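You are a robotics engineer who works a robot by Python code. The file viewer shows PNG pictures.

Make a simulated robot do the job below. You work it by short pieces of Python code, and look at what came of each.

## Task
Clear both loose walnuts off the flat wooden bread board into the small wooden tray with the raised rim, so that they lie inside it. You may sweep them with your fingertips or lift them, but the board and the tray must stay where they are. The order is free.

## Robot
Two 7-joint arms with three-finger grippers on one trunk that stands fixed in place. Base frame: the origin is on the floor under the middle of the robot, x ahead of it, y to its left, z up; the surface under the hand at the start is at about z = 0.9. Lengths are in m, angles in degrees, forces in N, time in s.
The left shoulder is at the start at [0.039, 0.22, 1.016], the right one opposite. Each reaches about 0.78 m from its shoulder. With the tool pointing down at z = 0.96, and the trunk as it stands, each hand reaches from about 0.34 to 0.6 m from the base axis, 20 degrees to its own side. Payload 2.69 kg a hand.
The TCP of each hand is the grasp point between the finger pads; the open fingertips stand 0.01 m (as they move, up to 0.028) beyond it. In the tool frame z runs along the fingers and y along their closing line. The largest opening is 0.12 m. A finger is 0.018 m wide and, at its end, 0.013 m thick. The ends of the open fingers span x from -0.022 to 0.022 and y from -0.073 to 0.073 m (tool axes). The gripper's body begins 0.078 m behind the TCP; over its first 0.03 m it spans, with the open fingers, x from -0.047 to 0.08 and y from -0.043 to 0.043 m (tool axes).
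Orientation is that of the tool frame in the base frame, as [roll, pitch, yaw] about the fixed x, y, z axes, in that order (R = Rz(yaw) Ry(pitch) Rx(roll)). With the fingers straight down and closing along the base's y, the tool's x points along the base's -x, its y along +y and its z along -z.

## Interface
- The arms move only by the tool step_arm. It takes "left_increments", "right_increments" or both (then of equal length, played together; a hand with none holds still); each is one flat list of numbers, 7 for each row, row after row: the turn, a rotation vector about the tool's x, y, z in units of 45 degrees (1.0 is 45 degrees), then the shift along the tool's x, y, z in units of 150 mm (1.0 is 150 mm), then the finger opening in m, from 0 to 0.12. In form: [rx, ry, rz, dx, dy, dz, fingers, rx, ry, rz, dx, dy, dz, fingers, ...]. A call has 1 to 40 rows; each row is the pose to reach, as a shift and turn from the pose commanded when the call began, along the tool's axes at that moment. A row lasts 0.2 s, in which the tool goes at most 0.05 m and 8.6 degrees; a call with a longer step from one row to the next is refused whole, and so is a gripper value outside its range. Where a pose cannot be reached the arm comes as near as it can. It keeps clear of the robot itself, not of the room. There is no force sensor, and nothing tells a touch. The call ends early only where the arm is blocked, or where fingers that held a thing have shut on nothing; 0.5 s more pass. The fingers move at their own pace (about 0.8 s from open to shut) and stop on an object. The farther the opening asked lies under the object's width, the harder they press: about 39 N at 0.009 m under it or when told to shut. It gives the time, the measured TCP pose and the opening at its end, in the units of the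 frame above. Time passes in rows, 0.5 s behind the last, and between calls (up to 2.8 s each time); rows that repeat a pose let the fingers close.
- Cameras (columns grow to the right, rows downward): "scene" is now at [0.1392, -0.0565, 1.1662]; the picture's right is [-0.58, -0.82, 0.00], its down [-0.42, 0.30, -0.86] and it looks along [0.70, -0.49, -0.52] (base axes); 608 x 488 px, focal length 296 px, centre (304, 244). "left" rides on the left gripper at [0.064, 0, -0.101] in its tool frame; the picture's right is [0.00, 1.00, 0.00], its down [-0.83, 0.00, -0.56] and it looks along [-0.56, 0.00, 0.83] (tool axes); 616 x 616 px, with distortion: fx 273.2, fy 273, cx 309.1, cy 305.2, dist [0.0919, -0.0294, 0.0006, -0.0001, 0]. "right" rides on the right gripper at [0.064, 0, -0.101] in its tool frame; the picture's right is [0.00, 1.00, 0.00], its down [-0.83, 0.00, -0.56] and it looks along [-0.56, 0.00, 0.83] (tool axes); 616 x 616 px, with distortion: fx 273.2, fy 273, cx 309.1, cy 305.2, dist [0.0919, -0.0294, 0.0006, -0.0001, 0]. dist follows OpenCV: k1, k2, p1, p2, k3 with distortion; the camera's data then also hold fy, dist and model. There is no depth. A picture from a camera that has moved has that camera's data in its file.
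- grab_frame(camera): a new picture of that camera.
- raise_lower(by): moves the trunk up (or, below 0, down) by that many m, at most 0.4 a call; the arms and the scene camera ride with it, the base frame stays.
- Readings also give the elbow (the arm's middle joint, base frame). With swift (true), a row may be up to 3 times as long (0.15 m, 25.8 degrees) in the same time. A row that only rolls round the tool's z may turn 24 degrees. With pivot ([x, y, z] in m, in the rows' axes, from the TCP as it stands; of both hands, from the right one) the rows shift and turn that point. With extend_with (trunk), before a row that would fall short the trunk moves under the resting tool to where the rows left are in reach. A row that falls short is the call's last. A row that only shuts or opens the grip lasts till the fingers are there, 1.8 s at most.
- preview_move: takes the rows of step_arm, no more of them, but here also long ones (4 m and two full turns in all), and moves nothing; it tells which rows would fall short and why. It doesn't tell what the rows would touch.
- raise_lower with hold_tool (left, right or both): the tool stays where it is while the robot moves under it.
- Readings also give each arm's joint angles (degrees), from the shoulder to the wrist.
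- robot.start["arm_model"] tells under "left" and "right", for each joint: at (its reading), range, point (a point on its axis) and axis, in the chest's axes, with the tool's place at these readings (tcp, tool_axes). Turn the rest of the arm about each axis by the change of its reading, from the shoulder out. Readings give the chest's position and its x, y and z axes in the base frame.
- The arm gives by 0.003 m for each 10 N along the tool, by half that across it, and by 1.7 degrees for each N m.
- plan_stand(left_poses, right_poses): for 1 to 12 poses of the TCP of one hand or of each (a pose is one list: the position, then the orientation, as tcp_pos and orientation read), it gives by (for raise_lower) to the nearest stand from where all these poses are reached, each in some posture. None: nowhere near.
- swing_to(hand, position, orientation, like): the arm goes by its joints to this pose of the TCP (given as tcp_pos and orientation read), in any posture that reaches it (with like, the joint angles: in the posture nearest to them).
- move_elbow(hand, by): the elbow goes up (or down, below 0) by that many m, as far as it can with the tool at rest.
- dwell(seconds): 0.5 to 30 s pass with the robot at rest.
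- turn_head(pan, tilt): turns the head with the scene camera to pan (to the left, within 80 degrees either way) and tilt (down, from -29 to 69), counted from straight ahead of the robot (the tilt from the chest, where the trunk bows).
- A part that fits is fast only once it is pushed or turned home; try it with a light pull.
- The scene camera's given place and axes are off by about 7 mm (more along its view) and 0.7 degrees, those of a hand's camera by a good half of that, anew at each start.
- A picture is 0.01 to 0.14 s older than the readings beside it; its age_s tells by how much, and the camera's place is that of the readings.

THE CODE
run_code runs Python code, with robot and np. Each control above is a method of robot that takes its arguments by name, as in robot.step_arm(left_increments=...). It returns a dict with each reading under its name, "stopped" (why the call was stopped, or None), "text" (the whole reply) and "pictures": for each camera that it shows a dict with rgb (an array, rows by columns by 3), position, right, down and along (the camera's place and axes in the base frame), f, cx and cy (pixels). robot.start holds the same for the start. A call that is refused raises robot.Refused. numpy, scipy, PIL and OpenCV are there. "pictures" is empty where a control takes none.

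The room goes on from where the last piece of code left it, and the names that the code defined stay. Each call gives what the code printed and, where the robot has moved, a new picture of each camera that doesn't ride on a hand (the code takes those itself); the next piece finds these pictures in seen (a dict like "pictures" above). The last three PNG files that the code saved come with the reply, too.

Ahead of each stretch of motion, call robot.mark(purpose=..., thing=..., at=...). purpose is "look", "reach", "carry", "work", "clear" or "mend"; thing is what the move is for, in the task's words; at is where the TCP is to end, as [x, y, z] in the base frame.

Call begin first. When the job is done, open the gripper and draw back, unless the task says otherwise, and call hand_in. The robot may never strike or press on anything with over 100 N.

Request:
begin()

```text
The code runs in /workdir/runs/start0.
time: 0.0
left_tcp_pos: [0.2815, -0.0117, 1.1137]
left_orientation: [-180.0, 0.0, 179.9]
left_gripper_width: 0.1201
left_joint angles: [169.6, 8.3, 81.5, 81.6, -32.6, -99.8, 73.9]
left_elbow: [0.1946, 0.2338, 1.2652]
right_tcp_pos: [0.3754, -0.434, 1.1129]
right_orientation: [179.9, 0.0, 180.0]
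right_gripper_width: 0.1199
right_joint angles: [169.6, -0.9, -60.6, 62.1, 27.8, -100.7, -50.9]
right_elbow: [0.204, -0.2404, 1.2597]
trunk travel left (down, up): [-0.383, 0.055]
chest position: [0.021, 0.0007, 1.0231]
chest axes: [[0.9351, 0.0, -0.3545], [0.0, 1.0, 0.0], [0.3545, 0.0, 0.9351]]
head pan, tilt: [-35.1, 31.2]
at 0 s; pictures: scene
```

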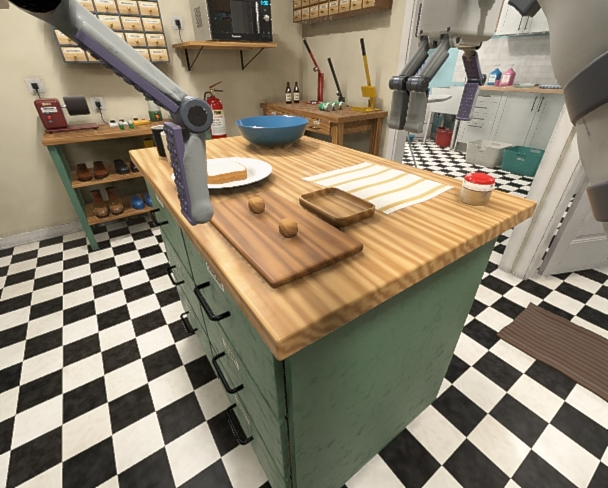

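```python
from PIL import Image
import cv2
print(robot.start.keys())
print(robot.start['arm_model'])
P={}
for c in ['scene','left','right']:
    r=robot.grab_frame(camera=c)
    p=r['pictures'][c]; P[c]=p
    print(c,{k:v for k,v in p.items() if k!='rgb'})
    im=Image.fromarray(p['rgb'])
    if c=='scene':
        im=im.crop((170,130,430,310)).resize((1300,900),Image.LANCZOS)
    im.save(f'{c}.png')
```

```text
dict_keys(['stopped', 'text', 'time', 'left_tcp_pos', 'left_orientation', 'left_gripper_width', 'left_joint angles', 'left_elbow', 'right_tcp_pos', 'right_orientation', 'right_gripper_width', 'right_joint angles', 'right_elbow', 'trunk travel left (down, up)', 'chest position', 'chest axes', 'head pan, tilt', 'pictures', 'arm_model'])
{'left': {'at': [169.6, 8.34, 81.49, 81.55, -32.57, -99.75, 73.89], 'range': [[-66.0, 170.0], [-23.0, 147.0], [-147.0, 147.0], [2.0, 144.0], [-164.0, 164.0], [-115.0, 115.0], [-172.0, 172.0]], 'point': [[0.02, 0.1542, 0.0], [0.02, 0.2202, 0.0], [0.0356, 0.2329, 0.085], [0.0769, 0.2347, 0.2866], [0.098, 0.1614, 0.3354], [0.1338, -0.0116, 0.3822], [0.1533, -0.0116, 0.3308]], 'axis': [[0.0, -1.0, 0.0], [-0.9836, 0.0, 0.1806], [-0.1787, -0.145, -0.9732], [0.9688, 0.1465, -0.1997], [-0.1959, 0.9466, -0.256], [-0.8981, -0.278, -0.3408], [-0.3549, 0.0005, 0.9349]], 'slides': [False, False, False, False, False, False, False], 'tcp': [0.2121, -0.0117, 0.1762], 'tool_axes': [[-0.9349, -0.0005, -0.3549], [-0.0003, 1.0, -0.0006], [0.3549, -0.0005, -0.9349]]}, 'right': {'at': [169.6, -0.85, -60.6, 62.07, 27.78, -100.7, -50.9], 'range': [[-66.0, 170.0], [-23.0, 147.0], [-147.0, 147.0], [2.0, 144.0], [-164.0, 164.0], [-115.0, 115.0], [-172.0, 172.0]], 'point': [[0.02, -0.1542, 0.0], [0.02, -0.2202, 0.0], [0.0358, -0.2189, 0.0859], [0.0863, -0.2406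, 0.2842], [0.1286, -0.2942, 0.3437], [0.2224, -0.4336, 0.4156], [0.2419, -0.4336, 0.3642]], 'axis': [[0.0, -1.0, 0.0], [0.9836, 0.0, -0.1806], [0.1806, 0.0149, 0.9835], [0.8556, 0.4909, -0.1645], [0.5132, -0.7626, 0.3936], [-0.7253, -0.6306, -0.276], [0.3555, 0.0002, -0.9347]], 'slides': [False, False, False, False, False, False, False], 'tcp': [0.3007, -0.4336, 0.2096], 'tool_axes': [[-0.9347, 0.0001, -0.3555], [0.0, 1.0, 0.0002], [0.3555, 0.0002, -0.9347]]}}
scene {'position': array([ 0.1392, -0.0565,  1.1662]), 'right': array([-0.5751, -0.8181,  0.    ]), 'down': array([-0.4235,  0.2977, -0.8556]), 'along': array([ 0.6999, -0.4921, -0.5177]), 'f': 295.7, 'cx': 304.0, 'cy': 244.0, 'age_s': 0.027}
left {'position': array([ 0.2173, -0.0118,  1.2136]), 'right': array([ 3.3e-03,  1.0e+00, -4.0e-04]), 'down': array([ 0.8317, -0.0025,  0.5553]), 'along': array([ 0.5553, -0.0021, -0.8317]), 'f': 273.2, 'cx': 309.1, 'cy': 305.2, 'fy': 273.0, 'dist': array([ 0.0919, -0.0294,  0.0006, -0.0001,  0.    ]), 'model': 'radial', 'age_s': 0.04}
right {'position': array([ 0.3119, -0.4329,  1.2117]), 'right': array([-5.8e-03,  1.0e+00, -6.0e-04]), 'down': array([0.831 , 0.0051, 0.5563]), 'along': array([ 0.5563,  0.0028, -0.831 ]), 'f': 273.2, 'cx': 309.1, 'cy': 305.2, 'fy': 273.0, 'dist': array([ 0.0919, -0.0294,  0.0006, -0.0001,  0.    ]), 'model': 'radial', 'age_s': 0.018}
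at 0 s; pictures: scene.png, left.png, right.png
```

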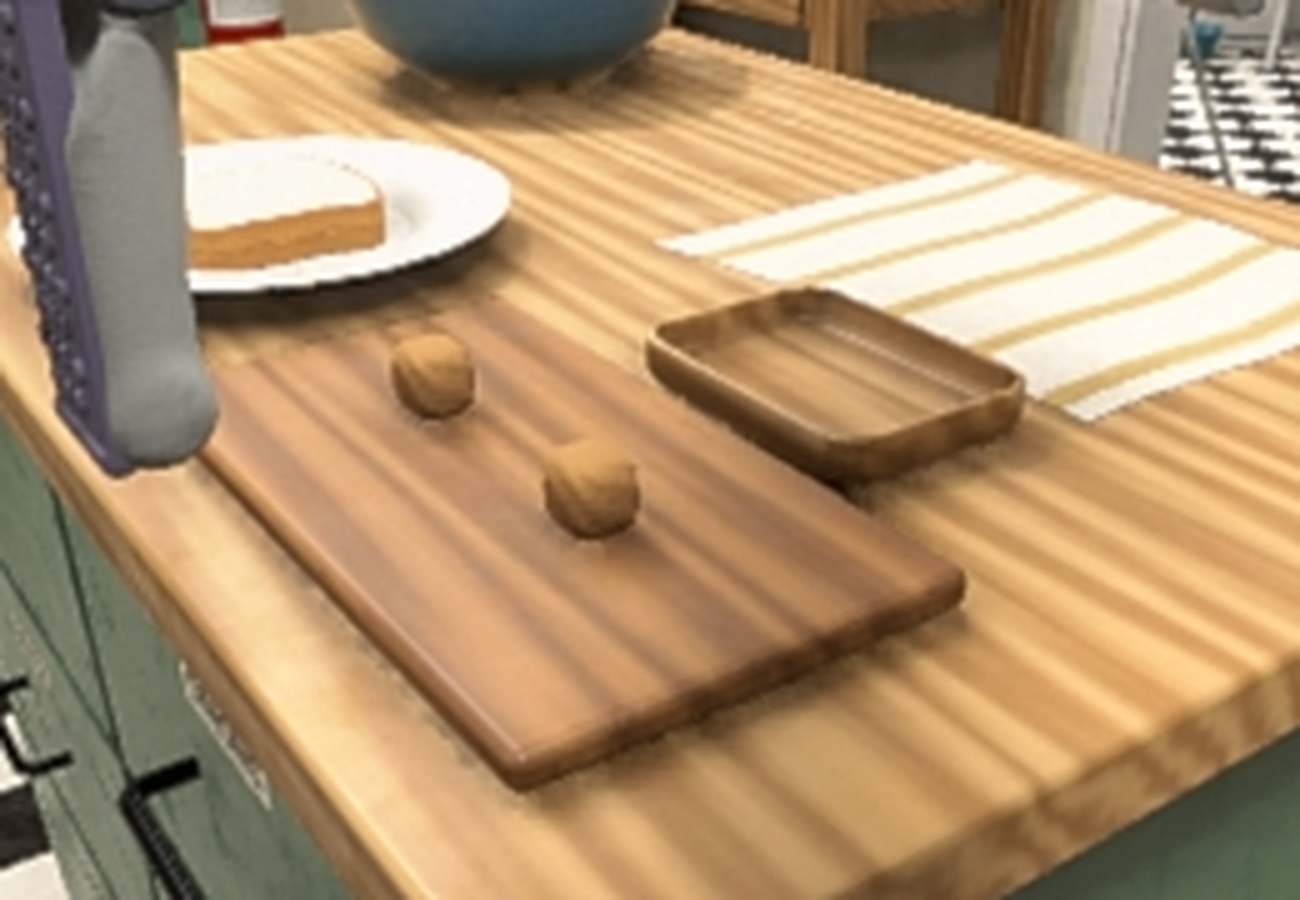

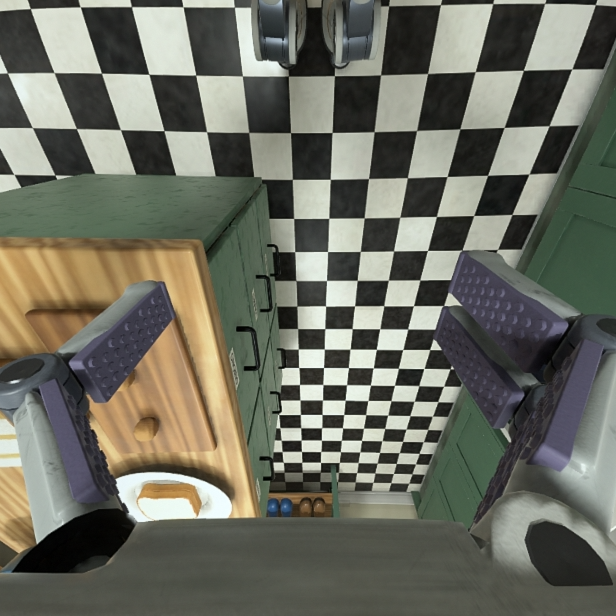

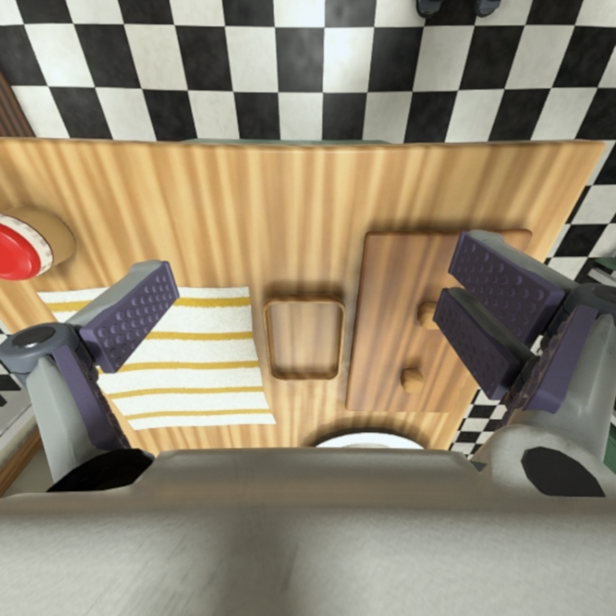

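```python
def ray(p,u,v):
    if 'dist' in p:
        K=np.array([[p['f'],0,p['cx']],[0,p['fy'],p['cy']],[0,0,1]])
        x,y=cv2.undistortPoints(np.array([[[u,v]]],float),K,np.array(p['dist']))[0,0]
    else:
        x,y=(u-p['cx'])/p['f'],(v-p['cy'])/p['f']
    d=x*np.array(p['right'])+y*np.array(p['down'])+np.array(p['along'])
    return np.array(p['position']),d/np.linalg.norm(d)
def onz(p,u,v,z):
    o,d=ray(p,u,v); return o+d*(z-o[2])/d[2]
def tri(obs):
    A=np.zeros((3,3));b=np.zeros(3);R=[]
    for p,u,v in obs:
        o,d=ray(p,u,v);M=np.eye(3)-np.outer(d,d);A+=M;b+=M@o;R.append((o,M))
    x=np.linalg.solve(A,b)
    return x,[round(float(np.linalg.norm(M@(x-o))),4) for o,M in R]
def proj(p,X):
    d=np.array(X)-np.array(p['position'])
    c=np.array([d@p['right'],d@p['down'],d@p['along']])
    if 'dist' in p:
        K=np.array([[p['f'],0,p['cx']],[0,p['fy'],p['cy']],[0,0,1]])
        return cv2.projectPoints(c[None],np.zeros(3),np.zeros(3),K,np.array(p['dist']))[0].ravel()
    return np.array([p['cx']+p['f']*c[0]/c[2],p['cy']+p['f']*c[1]/c[2]])
def crop(p,box,s,name):
    im=Image.fromarray(p['rgb']).crop(box); im=im.resize((im.width*s,im.height*s),Image.BICUBIC); im.save(name)
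crop(P['right'],(250,210,550,450),4,'r.png')
crop(P['left'],(0,220,280,520),4,'l.png')
```

```text
at 0 s; pictures: r.png, l.png
```

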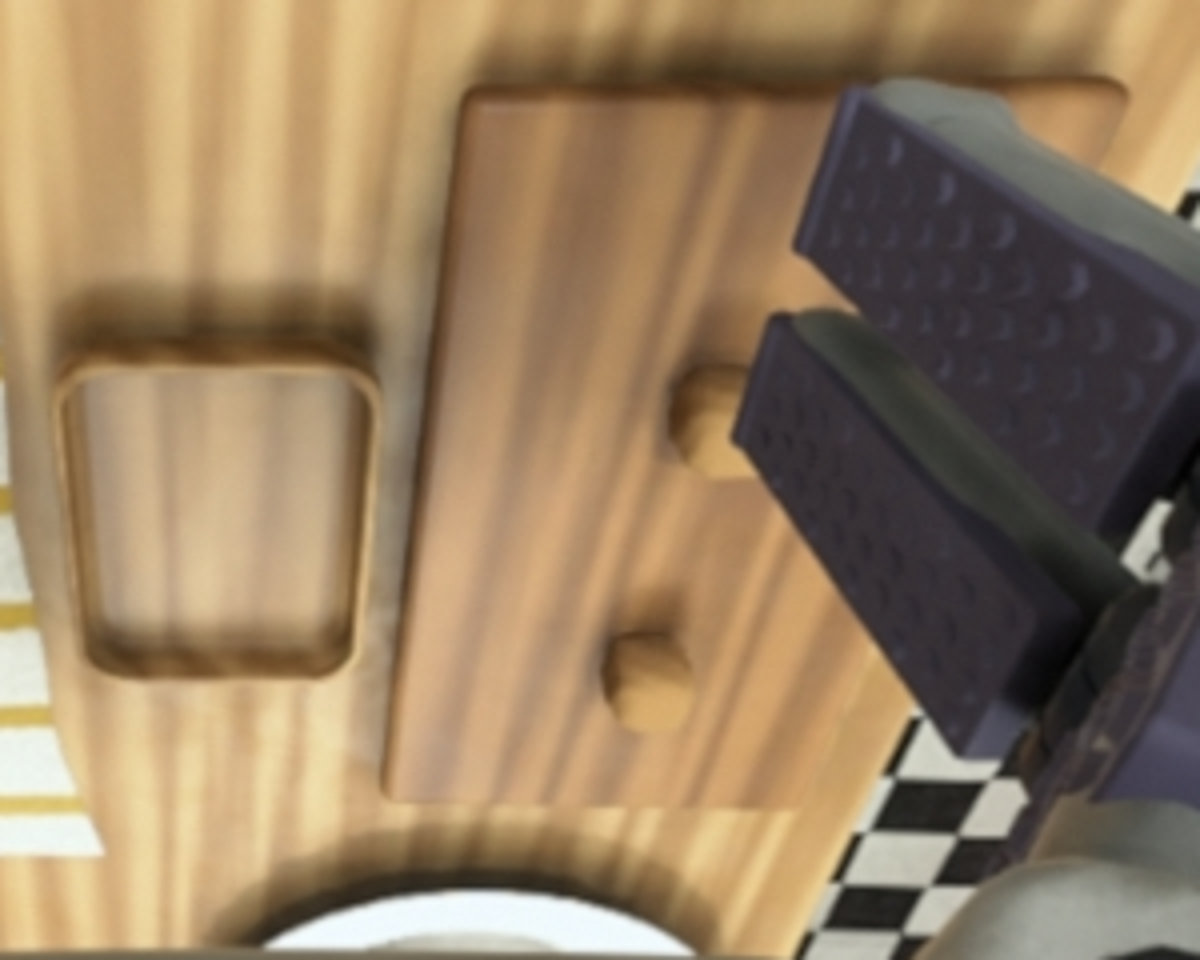

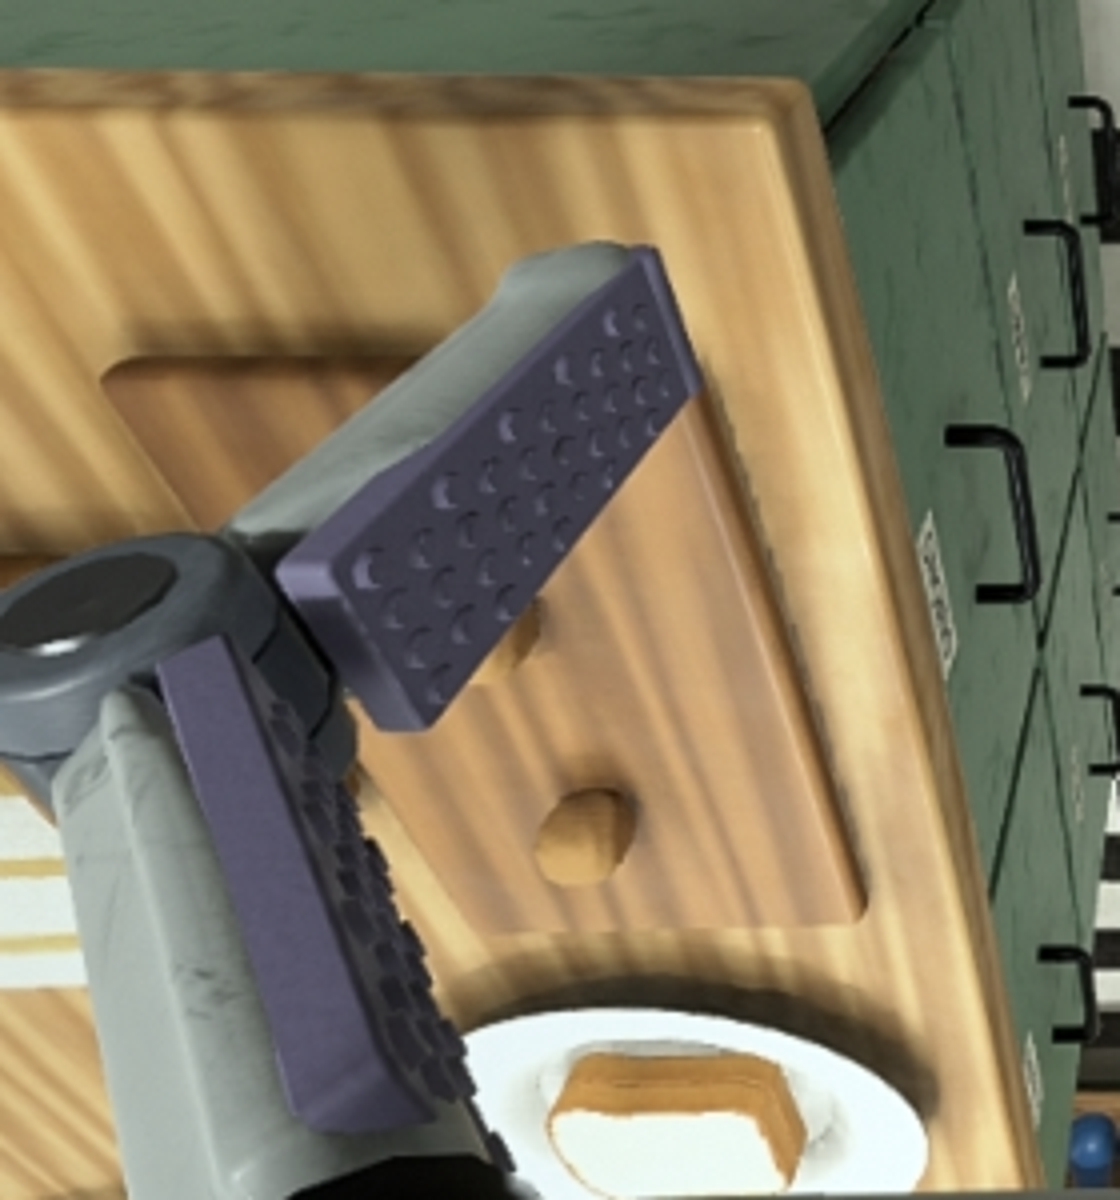

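```python
S=lambda x,y:(P['scene'],170+x/5-.5,130+y/5-.5)
Rr=lambda x,y:(P['right'],250+x/4-.5,210+y/4-.5)
L=lambda x,y:(P['left'],x/4-.5,220+y/4-.5)
print('far nut',tri([S(433,375),Rr(648,682),L(585,836)]))
print('far nut RL',tri([Rr(648,682),L(585,836)]))
print('near nut',tri([S(592,488),Rr(724,423)]))
print('near nut',tri([S(592,488),Rr(724,423),L(485,630)]))
print('board near-right top',tri([S(960,572),Rr(468,97),L(103,378)]))
print('board near-left top',tri([S(520,762),Rr(1125,90)]))
print('board far-right top',tri([S(490,297),Rr(387,802),L(480,937)]))
print('table corner',tri([(P['scene'],279,348),(P['right'],604,142),L(775,120)]))
print('tray near-left',tri([S(838,446),Rr(365,375)]))
print('tray near-right',tri([S(1020,380),Rr(70,378)]))
print('tray far-left',tri([S(650,335),Rr(343,668)]))
print('tray far-right',tri([S(808,287),Rr(95,668)]))
for z in (0.9,0.91,0.92,0.93): print(z,onz(*Rr(218,368),z),onz(*Rr(218,678),z),onz(*Rr(66,520),z),onz(*Rr(370,520),z))
```

```text
far nut (array([ 0.63155179, -0.28164355,  0.93667215]), [0.0063, 0.0039, 0.0091])
far nut RL (array([ 0.63485761, -0.27906024,  0.93669042]), [0.0061, 0.0061])
near nut (array([ 0.5094171 , -0.2839476 ,  0.93676843]), [0.0003, 0.0003])
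near nut (array([ 0.51567775, -0.28177645,  0.93507324]), [0.0054, 0.0038, 0.008])
board near-right top (array([ 0.42040072, -0.36781362,  0.91791517]), [0.0008, 0.0061, 0.0057])
board near-left top (array([ 0.41358337, -0.20087889,  0.92118102]), [0.0007, 0.0007])
board far-right top (array([ 0.73341794, -0.36590169,  0.91833555]), [0.0032, 0.006, 0.0089])
table corner (array([ 0.33915667, -0.15599901,  0.89837826]), [0.0059, 0.0039, 0.0087])
tray near-left (array([ 0.50512505, -0.3906919 ,  0.92181288]), [0.0022, 0.0022])
tray near-right (array([ 0.50381104, -0.48415318,  0.9255657 ]), [0.0017, 0.0017])
tray far-left (array([ 0.63335404, -0.39170783,  0.92478127]), [0.0005, 0.0005])
tray far-right (array([ 0.63814499, -0.48540793,  0.92346969]), [0.0015, 0.0015])
0.9 [ 0.51454306 -0.43882378  0.9       ] [ 0.66834172 -0.43946864  0.9       ] [ 0.58261837 -0.49583585  0.9       ] [ 0.58196974 -0.38233199  0.9       ]
0.91 [ 0.50804184 -0.43863374  0.91      ] [ 0.65690631 -0.4392579   0.91      ] [ 0.57393315 -0.49381673  0.91      ] [ 0.57330533 -0.38395432  0.91      ]
0.92 [ 0.50154061 -0.43844369  0.92      ] [ 0.6454709  -0.43904717  0.92      ] [ 0.56524793 -0.49179762  0.92      ] [ 0.56464091 -0.38557665  0.92      ]
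0.93 [ 0.49503939 -0.43825364  0.93      ] [ 0.63403549 -0.43883643  0.93      ] [ 0.5565627 -0.4897785  0.93     ] [ 0.5559765  -0.38719897  0.93      ]
at 0 s; pictures: none, as the robot has not moved
```

```python
from scipy.spatial.transform import Rotation as Rot
def Rtool(tilt=0,yaw=0,az=None):
    # fingers down, closing along y; tilt leans the fingertips away along azimuth az
    if az is None: az=yaw
    R0=np.diag([-1.,1,-1])
    ax=Rot.from_euler('z',az,degrees=True).apply([0,-1,0])
    return Rot.from_rotvec(ax*np.radians(tilt)).as_matrix()@Rot.from_euler('z',yaw,degrees=True).as_matrix()@R0
def eul(R): return list(Rot.from_matrix(R).as_euler('xyz',degrees=True))
def row(p0,R0,p,R,g):
    rv=Rot.from_matrix(R0.T@R).as_rotvec()/np.radians(45)
    return list(rv)+list(R0.T@(np.array(p)-p0)/0.15)+[g]
p0=np.array(robot.start['right_tcp_pos']);R0=Rot.from_euler('xyz',robot.start['right_orientation'],degrees=True).as_matrix()
for name,p in [('near',[0.51,-0.284,0.951]),('far',[0.63,-0.283,0.951]),('tray1',[0.545,-0.439,0.94]),('tray2',[0.595,-0.439,0.94])]:
    for t in (0,10,15,20,25):
        r=robot.plan_stand(right_poses=[p+eul(Rtool(t))])
        r2=robot.preview_move(right_increments=row(p0,R0,p,Rtool(t),0.06))
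        print(name,t,r['text'][:200].replace('\n',' '),'|',r2['text'][:300].replace('\n',' '))
```

```text
near 0 by: 0.0 | every row is in reach
near 10 by: 0.0 | every row is in reach
near 15 by: 0.0 | every row is in reach
near 20 by: 0.0 | every row is in reach
near 25 by: 0.0 | every row is in reach
far 0 by: None | right hand would fall short: row 1 (row 1: the arm is stretched; short by 0.105 m and 0.0 degrees; no clear posture reaches the last pose from here; it does with the tool turned by [0.0, -30.0, 0.0] degrees about the base axes; with extend_with the robot looks for a place from which the rows are in 
far 10 by: None | right hand would fall short: row 1 (row 1: the arm is stretched; short by 0.033 m and 1.0 degrees; no clear posture reaches the last pose from here; it does with the tool turned by [0.0, -15.0, 0.0] degrees about the base axes; with extend_with the robot looks for a place from which the rows are in 
far 15 by: None | every row is in reach
far 20 by: None | every row is in reach
far 25 by: 0.0 | every row is in reach
tray1 0 by: None | right hand would fall short: row 1 (row 1: the arm is stretched; short by 0.016 m and 0.0 degrees; no clear posture reaches the last pose from here; it does with the tool turned by [0.0, -15.0, 0.0] degrees about the base axes; with extend_with the robot looks for a place from which the rows are in 
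tray1 10 by: None | every row is in reach
tray1 15 by: 0.0 | every row is in reach
tray1 20 by: 0.0 | every row is in reach
tray1 25 by: 0.0 | every row is in reach
tray2 0 by: None | right hand would fall short: row 1 (row 1: the arm is stretched; short by 0.098 m and 0.0 degrees; no clear posture reaches the last pose from here; it does with the tool turned by [0.0, -30.0, 0.0] degrees about the base axes; with extend_with the robot looks for a place from which the rows are in 
tray2 10 by: None | right hand would fall short: row 1 (row 1: the arm is stretched; short by 0.039 m and 1.0 degrees; no clear posture reaches the last pose from here; it does with the tool turned by [0.0, -30.0, 0.0] degrees about the base axes; with extend_with the robot looks for a place from which the rows are in 
tray2 15 by: None | every row is in reach
tray2 20 by: None | every row is in reach
tray2 25 by: 0.0 | every row is in reach
at 0 s; pictures: scene
```

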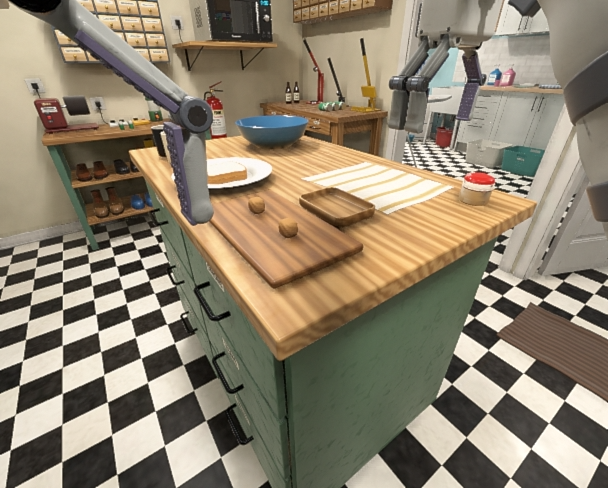

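```python
from scipy.spatial.transform import Slerp
from scipy.interpolate import PchipInterpolator
cur={'p':p0.copy(),'R':R0.copy(),'g':0.12}
def rows_for(pts,R,g,n=None,vmax=0.04,bez=True,g_from=0.0,g_to=1.0):
    pts=np.array([cur['p']]+[np.array(q,float) for q in pts])
    t=np.linspace(0,1,400)
    from math import comb
    m=len(pts)-1
    C=sum(comb(m,i)*((1-t)**(m-i)*t**i)[:,None]*pts[i] for i in range(m+1))
    s=np.r_[0,np.cumsum(np.linalg.norm(np.diff(C,axis=0),axis=1))]
    ang=np.degrees(Rot.from_matrix(cur['R'].T@R).magnitude())
    if n is None: n=int(max(2,np.ceil(1.5*s[-1]/vmax),np.ceil(1.5*ang/7.5)))
    sl=Slerp([0,1],Rot.from_matrix([cur['R'],R]))
    rows=[];path=[]
    for k in range(1,n+1):
        u=k/n;u=3*u*u-2*u**3
        p=np.array([np.interp(u*s[-1],s,C[:,j]) for j in range(3)])
        w=np.clip((u-g_from)/(g_to-g_from),0,1)
        rows+=row(cur['p'],cur['R'],p,sl(u).as_matrix(),cur['g']+(g-cur['g'])*w);path.append(p)
    return [float(x) for x in rows],np.array(path)
def show(r):
    print({k:r[k] for k in ['stopped','time','right_tcp_pos','right_orientation','right_gripper_width','right_joint angles','right_elbow','chest position']})
def go(pts,R,g,**kw):
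    rows,path=rows_for(pts,R,g,**kw)
    pv=robot.preview_move(right_increments=rows)['text']
    if 'every row is in reach' not in pv:
        print(pv);raise RuntimeError('short')
    r=robot.step_arm(right_increments=rows)
    cur.update(p=np.array(pts[-1],float),R=R.copy(),g=g);show(r);return r
nutA=np.array([0.510,-0.284,0.936]);nutB=np.array([0.629,-0.283,0.936])
RA=Rtool(10)
preA=nutA-RA[:,2]*0.08
robot.mark(purpose='reach',thing='near walnut',at=[float(x) for x in preA])
r=go([preA-RA[:,2]*0.06,preA],RA,0.065,vmax=0.045)
Q={c:robot.grab_frame(camera=c)['pictures'][c] for c in ['right','scene','left']}
crop(Q['right'],(108,100,508,500),3,'r.png');crop(Q['scene'],(170,90,430,310),4,'s.png')
print(proj(Q['right'],nutA),proj(Q['right'],nutB))
```

```text
{'stopped': None, 'time': 2.4, 'right_tcp_pos': [0.4963, -0.2848, 1.0156], 'right_orientation': [-179.8, 9.9, 179.9], 'right_gripper_width': 0.0645, 'right_joint angles': [160.7, -21.6, -50.6, 76.6, 48.7, -80.7, -38.4], 'right_elbow': [0.2303, -0.1333, 1.2177], 'chest position': [0.0197, -0.0003, 1.0221]}
[309.16190893 236.73252484] [309.57935111 345.13849335]
at 2 s; pictures: scene, r.png, s.png
```

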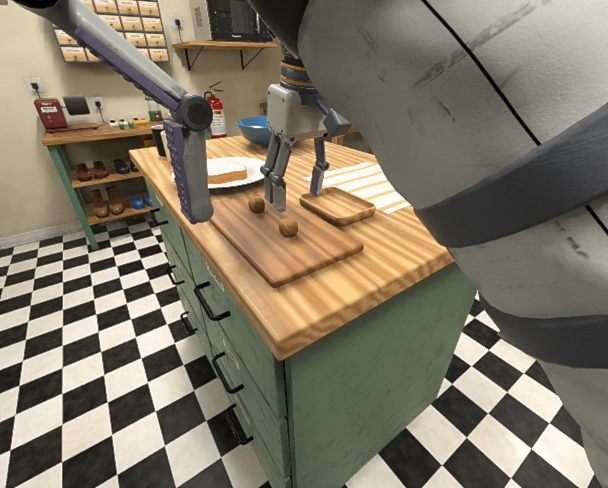

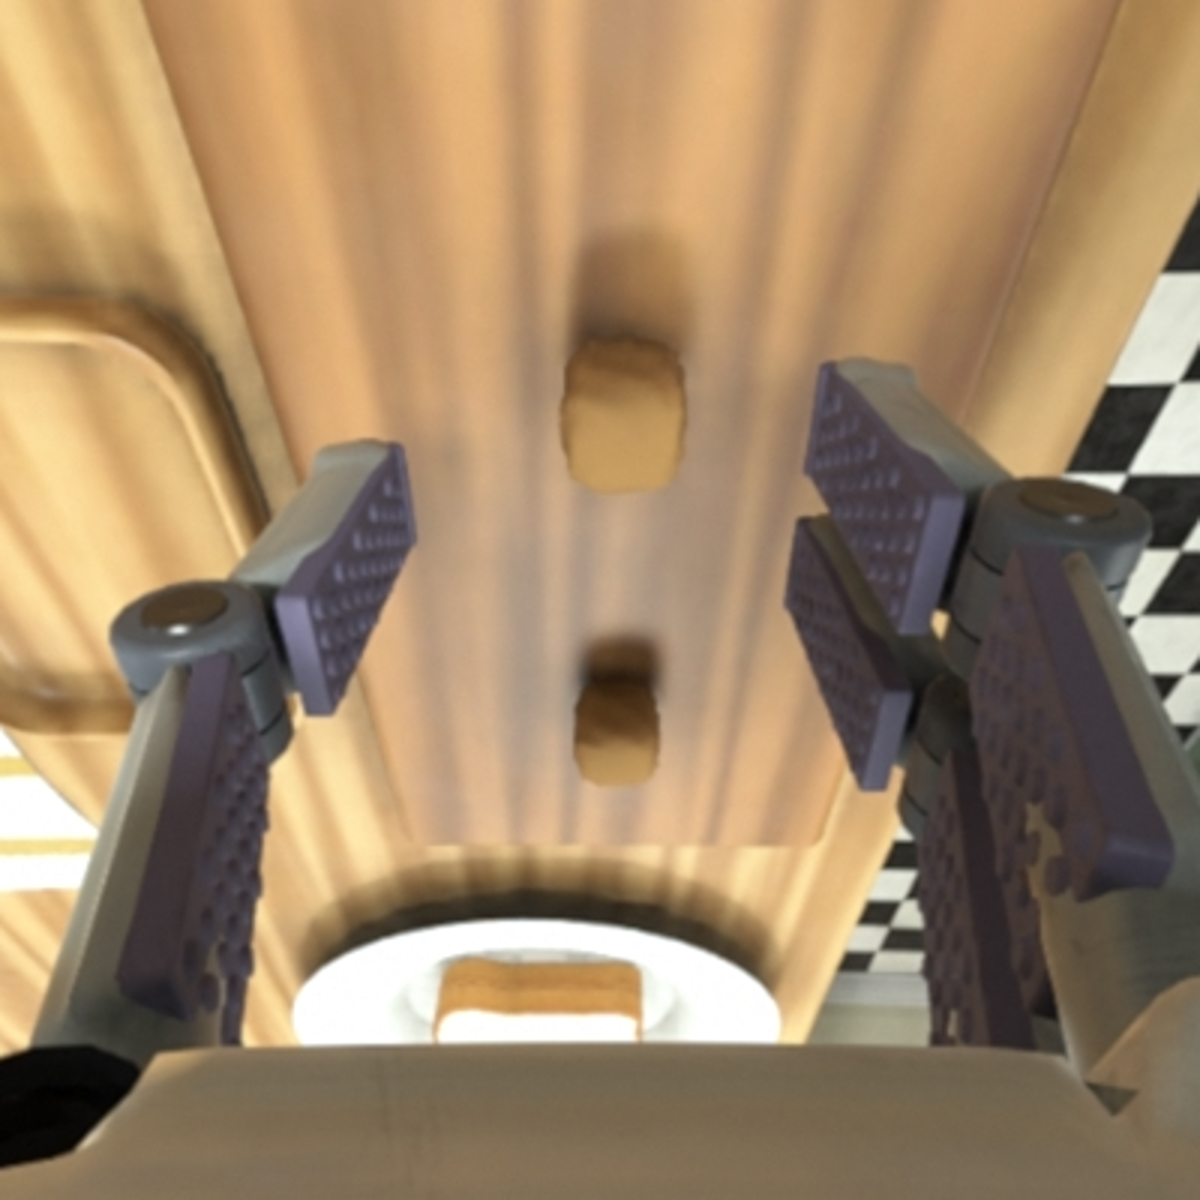

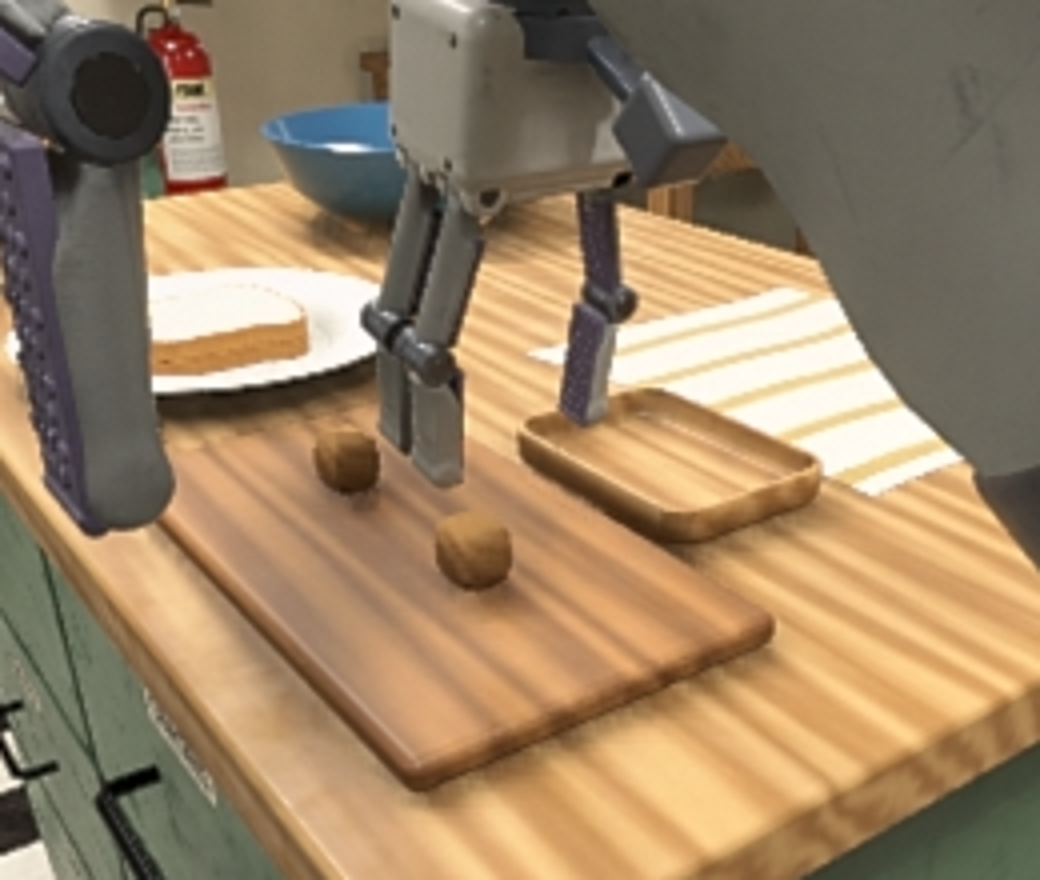

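```python
Q3=lambda x,y:(Q['right'],108+x/3-.5,100+y/3-.5)
print('A',tri([Q3(623,415),S(592,488)]),tri([Q3(623,415),Rr(724,423)]))
print('B',tri([Q3(617,729),S(433,375)]),tri([Q3(617,729),Rr(648,682)]))
print('board far right',tri([Q3(412,845),Rr(387,802)]))
print('tray near-left',tri([Q3(160,370),Rr(363,378)]))
pt=np.array(r['right_tcp_pos']);Rt=Rot.from_euler('xyz',r['right_orientation'],degrees=True).as_matrix()
for (x,y),yy in [((403,445),-1),((416,542),-1),((822,365),1),((805,470),1),((798,520),1),((785,603),1)]:
    o,d=ray(*Q3(x,y));o=Rt.T@(o-pt);d=Rt.T@d
    print(np.round(o+d*(yy*0.03225-o[1])/d[1],4))
for X,w in ((nutA,124),(nutB,86)):
    print('width',w/3/273*((X-Q['right']['position'])@Q['right']['along']))
for z in (0.02,0.025,0.03):
  print(z,[(proj(Q['scene'],pt+Rt@np.array(v))+.5-[170,90])*4 for v in ([0.009,-0.032,z],[-0.009,-0.032,z],[0.022,0.032,z])])
crop(Q['left'],(0,220,280,520),4,'l.png')
Image.fromarray(Q['right']['rgb']).resize((1232,1232),Image.BICUBIC).save('r.png')
```

```text
A (array([ 0.50753705, -0.28115612,  0.93901   ]), [0.0018, 0.0018]) (array([ 0.51476614, -0.27978402,  0.92949235]), [0.0002, 0.0002])
B (array([ 0.61737079, -0.28029925,  0.94044104]), [0.0013, 0.0013]) (array([ 0.63251416, -0.27934681,  0.93030419]), [0.0003, 0.0003])
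board far right (array([ 0.73094963, -0.36593497,  0.91365683]), [0.0008, 0.0008])
tray near-left (array([ 0.51123967, -0.39138818,  0.91394291]), [0.0018, 0.0018])
[ 0.0132 -0.0322  0.028 ]
[-0.0045 -0.0322  0.0274]
[0.0291 0.0322 0.0198]
[0.0129 0.0322 0.0198]
[0.0045 0.0322 0.0192]
[-0.0116  0.0322  0.0192]
width 0.028319289572649568
width 0.028280458412698405
0.02 [array([566.19868837, 413.17792738]), array([540.11805053, 392.44497046]), array([442.7427772 , 468.40645315])]
0.025 [array([564.79138108, 424.33902718]), array([538.91584358, 403.49000952]), array([442.12183378, 480.18136701])]
0.03 [array([563.40306174, 435.34953709]), array([537.72949102, 414.38938942]), array([441.51003087, 491.78295001])]
at 2 s; pictures: l.png, r.png
```

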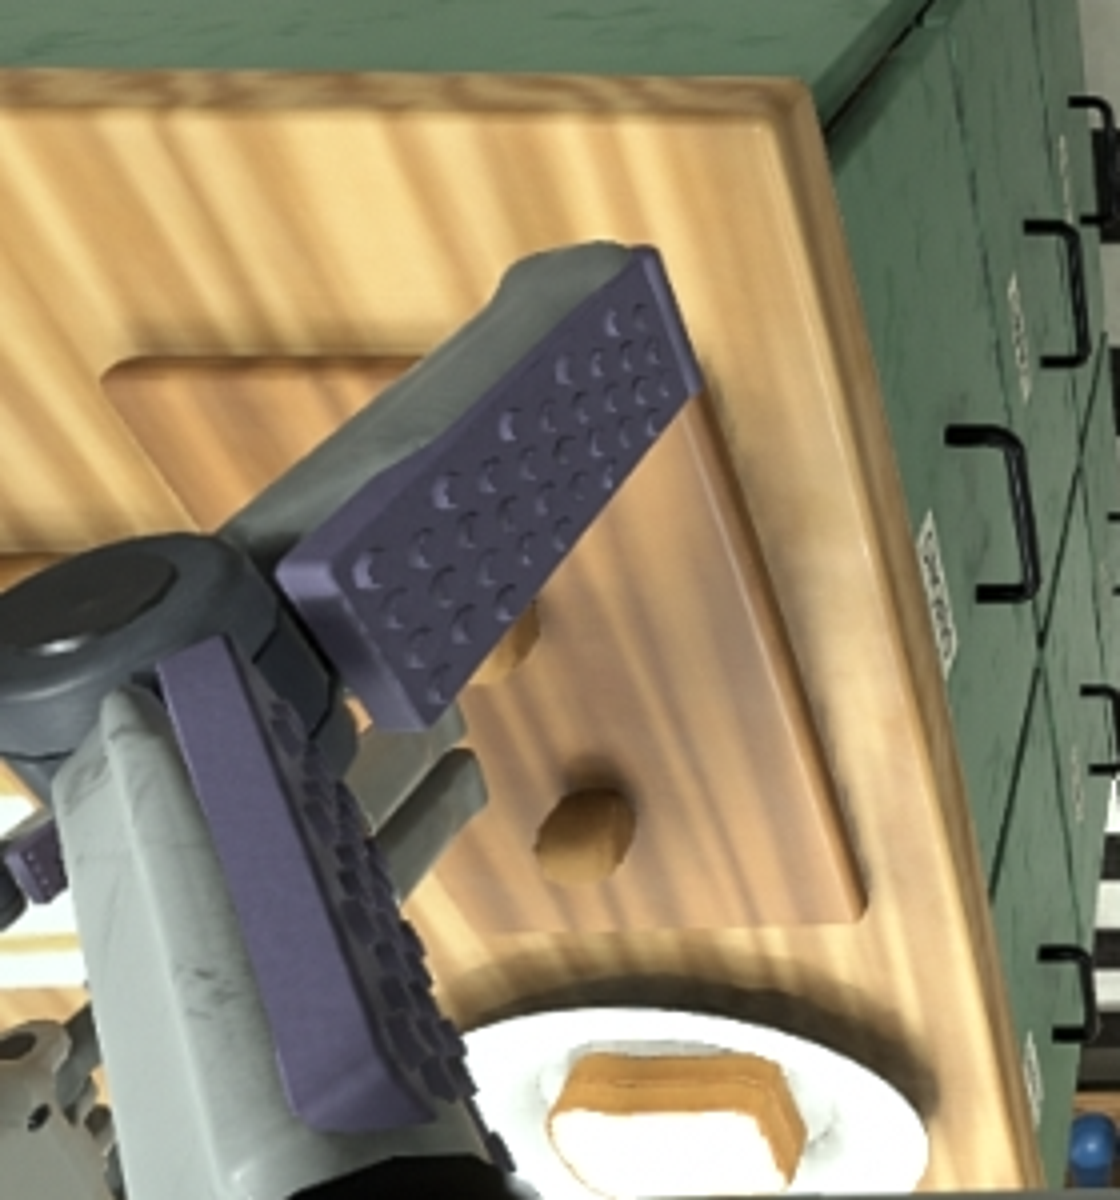

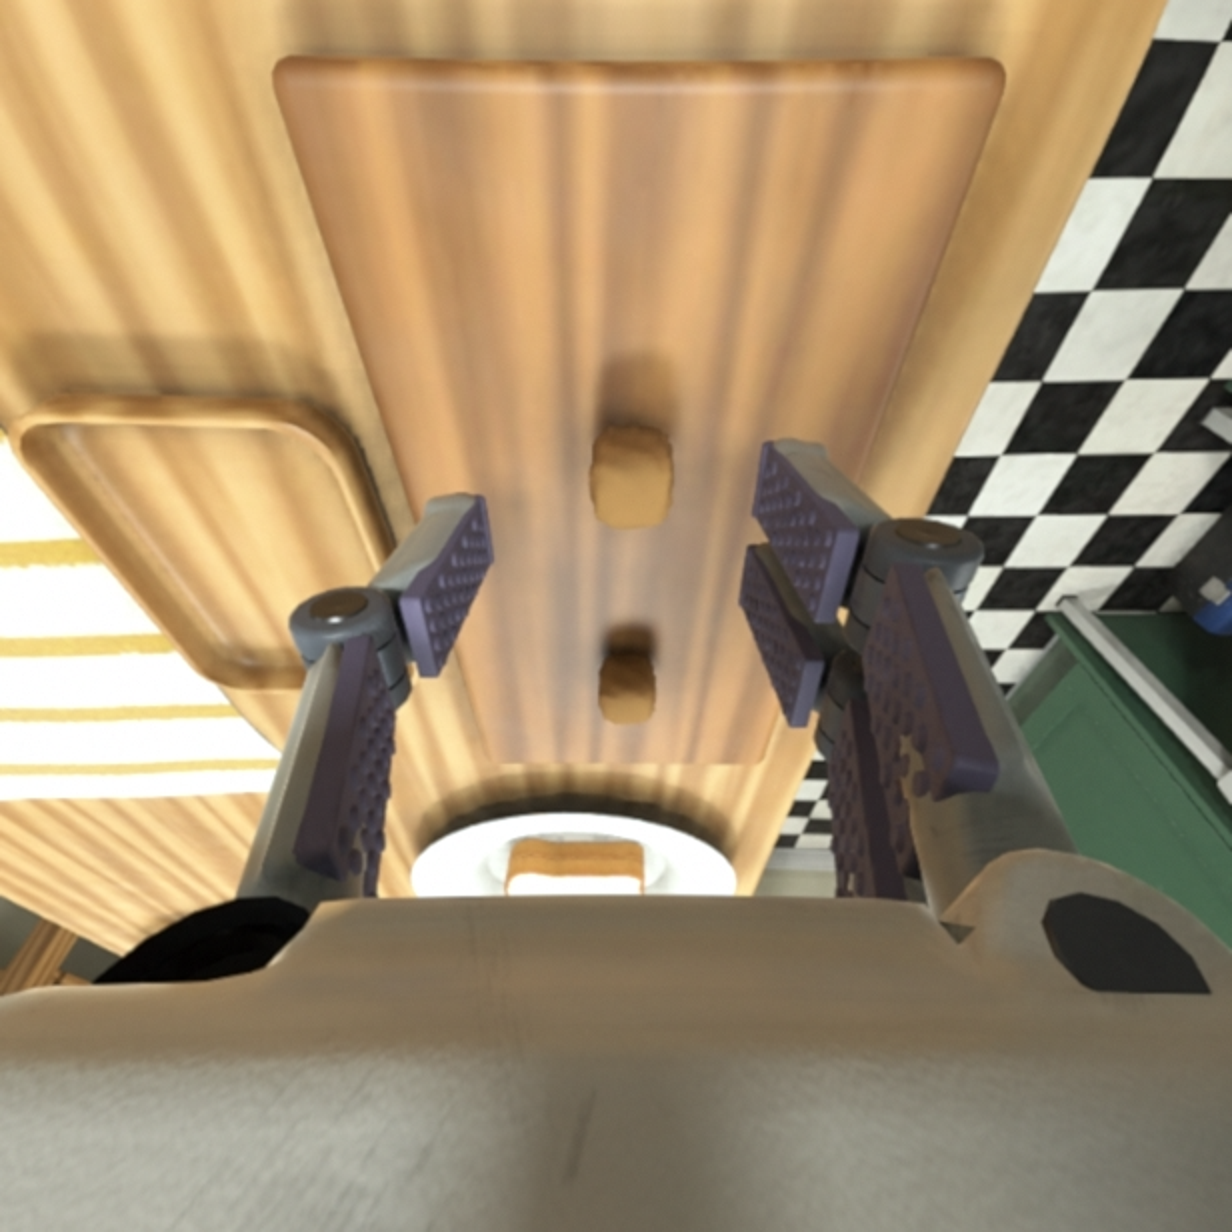

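```python
from scipy.optimize import least_squares
Q2=lambda x,y:(Q['right'],x/2-.5,y/2-.5)
QS=lambda x,y:(Q['scene'],170+x/4-.5,90+y/4-.5)
for D in (P,Q):
    for c in D: D[c]['name']=c
pl=np.array(robot.start['left_tcp_pos']);Rl=Rot.from_euler('xyz',robot.start['left_orientation'],degrees=True).as_matrix()
pts={'A':[S(592,488),Rr(724,423),Q3(623,415),QS(474,549)],
 'B':[S(433,375),Rr(648,682),L(585,836),Q3(617,729),QS(347,459)],
 'bfr':[S(490,297),Rr(387,802),L(480,937),Q3(412,845)],
 'bfl':[L(858,922),Q3(820,845)],
 'bnr':[S(960,572),Rr(468,97),L(103,378),Q2(278,80)],
 'bnl':[S(520,762),Rr(1125,95),Q2(1002,82)],
 'tnl':[S(838,446),Rr(363,380),Q3(160,370)],
 'tnr':[S(1020,380),Rr(70,380),Q2(20,430)],
 'tfr':[S(808,287),Rr(95,668),Q2(215,683)],
 'tfl':[S(650,335),Rr(343,668)]}
names=list(pts);ci={'scene':0,'left':1,'right':2}
def corr(p,x):
    d=x[6*ci[p['name']]:6*ci[p['name']]+6];M=np.array([p['right'],p['down'],p['along']]).T
    M2=M@Rot.from_rotvec(d[3:]).as_matrix();q=dict(p);q.update(position=p['position']+M@d[:3],right=M2[:,0],down=M2[:,1],along=M2[:,2]);return q
def fing(x):
    z0,z1=x[18],x[19];F=[]
    for o,v in [(Rr(843,92),(.0215,.06)),(Rr(795,248),(.0045,.06)),(Rr(772,316),(-.0045,.06)),(Rr(732,437),(-.0215,.06)),((P['right'],168.5,261.5),(.0085,-.06)),((P['right'],178.5,294.5),(-.0085,-.06))]:F.append((o,p0+R0@np.array([*v,z0])))
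    for o,v in [(L(657,250),(.0085,-.06)),(L(703,388),(-.0085,-.06)),((P['left'],461,251.5),(.0215,.06)),((P['left'],448.5,290),(.0045,.06)),((P['left'],443,307.5),(-.0045,.06)),((P['left'],433,338),(-.0215,.06))]:F.append((o,pl+Rl@np.array([*v,z0])))
    h=.03225
    for o,v in [(Q3(403,445),(.0085,-h)),(Q3(416,542),(-.0085,-h)),(Q3(822,365),(.0215,h)),(Q3(805,470),(.0045,h)),(Q3(798,520),(-.0045,h)),(Q3(785,603),(-.0215,h)),(QS(583,427),(.0085,-h)),(QS(560,408),(-.0085,-h))]:F.append((o,pt+Rt@np.array([*v,z1])))
    return F
def res(x):
    e=[]
    for i,n in enumerate(names):
        for p,u,v in pts[n]: e+=list((proj(corr(p,x),x[20+3*i:23+3*i])-[u,v])/(0.7 if n in 'AB' else 1.5))
    for (p,u,v),X in fing(x): e+=list((proj(corr(p,x),X)-[u,v])/1.2)
    e+=list(x[:18]/np.array([.006,.006,.01]+[.01]*3+([.004]*3+[.007]*3)*2))
    e+=[(x[18]-.01)/.001,(x[19]-.025)/.004]
    return np.array(e)
x0=np.r_[np.zeros(18),.01,.025,np.concatenate([tri(pts[n])[0] for n in names])]
so=least_squares(res,x0,x_scale=0.01,loss='soft_l1');X=so.x
np.set_printoptions(precision=4,suppress=True)
print(X[:18].reshape(3,6),X[18:20],np.sqrt(np.mean(so.fun**2)))
sd=np.sqrt(np.diag(np.linalg.inv(so.jac.T@so.jac)))
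for i,n in enumerate(names):print(n,X[20+3*i:23+3*i],sd[20+3*i:23+3*i])
print(np.round(so.fun,1))
```

```text
[[-0.0085  0.0026 -0.0168 -0.0002  0.0023  0.0044]
 [ 0.0017 -0.0044  0.0054  0.0041 -0.0047  0.0015]
 [-0.0018  0.0033  0.0024 -0.0059  0.0018  0.0002]] [0.0096 0.0264] 0.5805234002875701
A [ 0.5197 -0.2811  0.931 ] [0.0012 0.0006 0.002 ]
B [ 0.6379 -0.2805  0.932 ] [0.0022 0.0008 0.0021]
bfr [ 0.7389 -0.3669  0.9151] [0.0053 0.0021 0.0035]
bfl [ 0.7329 -0.1927  0.9175] [0.0059 0.0018 0.0038]
bnr [ 0.4245 -0.3695  0.9106] [0.0009 0.0012 0.0024]
bnl [ 0.4239 -0.1934  0.9125] [0.0009 0.0015 0.003 ]
tnl [ 0.5174 -0.3926  0.9162] [0.0019 0.0017 0.003 ]
tnr [ 0.512  -0.4868  0.9212] [0.0016 0.0023 0.0025]
tfr [ 0.6438 -0.4872  0.9241] [0.0037 0.0029 0.0033]
tfl [ 0.6459 -0.3918  0.9208] [0.0054 0.0023 0.0045]
[ 0.2  0.1  0.1 -0.7  0.   0.5  0.2  0.1 -0.  -0.  -0.2 -0.7 -0.1 -0.2
  0.2  0.5 -0.2 -0.2  1.1  0.  -0.   0.5  0.1 -0.1  0.3 -0.1  0.   0.2
 -0.  -0.2  0.6  0.7 -0.2  1.  -0.3  0.3  0.3 -0.2 -0.6  0.1  0.5  0.3
 -0.4 -0.2 -0.  -0.  -0.1  1.   0.1 -0.4 -0.2  0.2  0.  -0.1 -0.1  0.1
  1.  -0.3 -0.1  0.2  0.3 -0.1 -0.1 -0.2 -0.1 -0.1  1.3 -0.6  0.2 -0.8
 -0.   0.   0.  -0.1 -0.9 -1.1 -0.1 -0.   0.   0.5 -0.  -0.8  0.1  0.6
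 -0.   0.  -0.2  0.1  0.3 -0.8  2.   0.8  2.  -0.6 -0.7  1.3 -0.7  0.8
 -0.9  0.4 -0.9  0.2 -0.5 -0.1 -0.7 -0.1 -1.4  0.4 -1.7 -0.   0.2  0.4
  0.4 -1.1  1.4  0.6 -0.7  0.2 -0.4  0.8  0.6 -0.8  0.3  0.  -0.4  0.3]
at 2 s; pictures: none, as the robot has not moved
```

```python
nutA=np.array([0.519,-0.281,0.931]);nutB=np.array([0.637,-0.2805,0.9315])
gA=nutA-RA[:,2]*0.019
robot.mark(purpose='reach',thing='near walnut',at=[float(x) for x in gA])
def go_grip(pts,R,g,g2,**kw):
    rows,path=rows_for(pts,R,g,**kw)
    rows+=rows[-7:-1]+[g2]
    pv=robot.preview_move(right_increments=rows)['text']
    if 'every row is in reach' not in pv:
        print(pv);raise RuntimeError('short')
    r=robot.step_arm(right_increments=rows)
    cur.update(p=np.array(pts[-1],float),R=R.copy(),g=g2);show(r);return r
r=go_grip([gA],RA,0.055,0.022,vmax=0.025)
def look():
    Q={c:robot.grab_frame(camera=c)['pictures'][c] for c in ['right','scene','left']}
    for c in Q:Q[c]['name']=c
    crop(Q['right'],(108,50,508,450),3,'r.png');crop(Q['scene'],(210,140,400,280),6,'s.png');return Q
G=look()
```

```text
{'stopped': None, 'time': 4.4, 'right_tcp_pos': [0.5161, -0.2812, 0.9483], 'right_orientation': [-179.9, 9.8, -179.9], 'right_gripper_width': 0.0287, 'right_joint angles': [155.3, -20.4, -44.8, 79.1, 49.7, -70.6, -38.2], 'right_elbow': [0.2546, -0.1368, 1.2006], 'chest position': [0.0197, -0.0005, 1.0251]}
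at 4 s; pictures: scene, r.png, s.png
```

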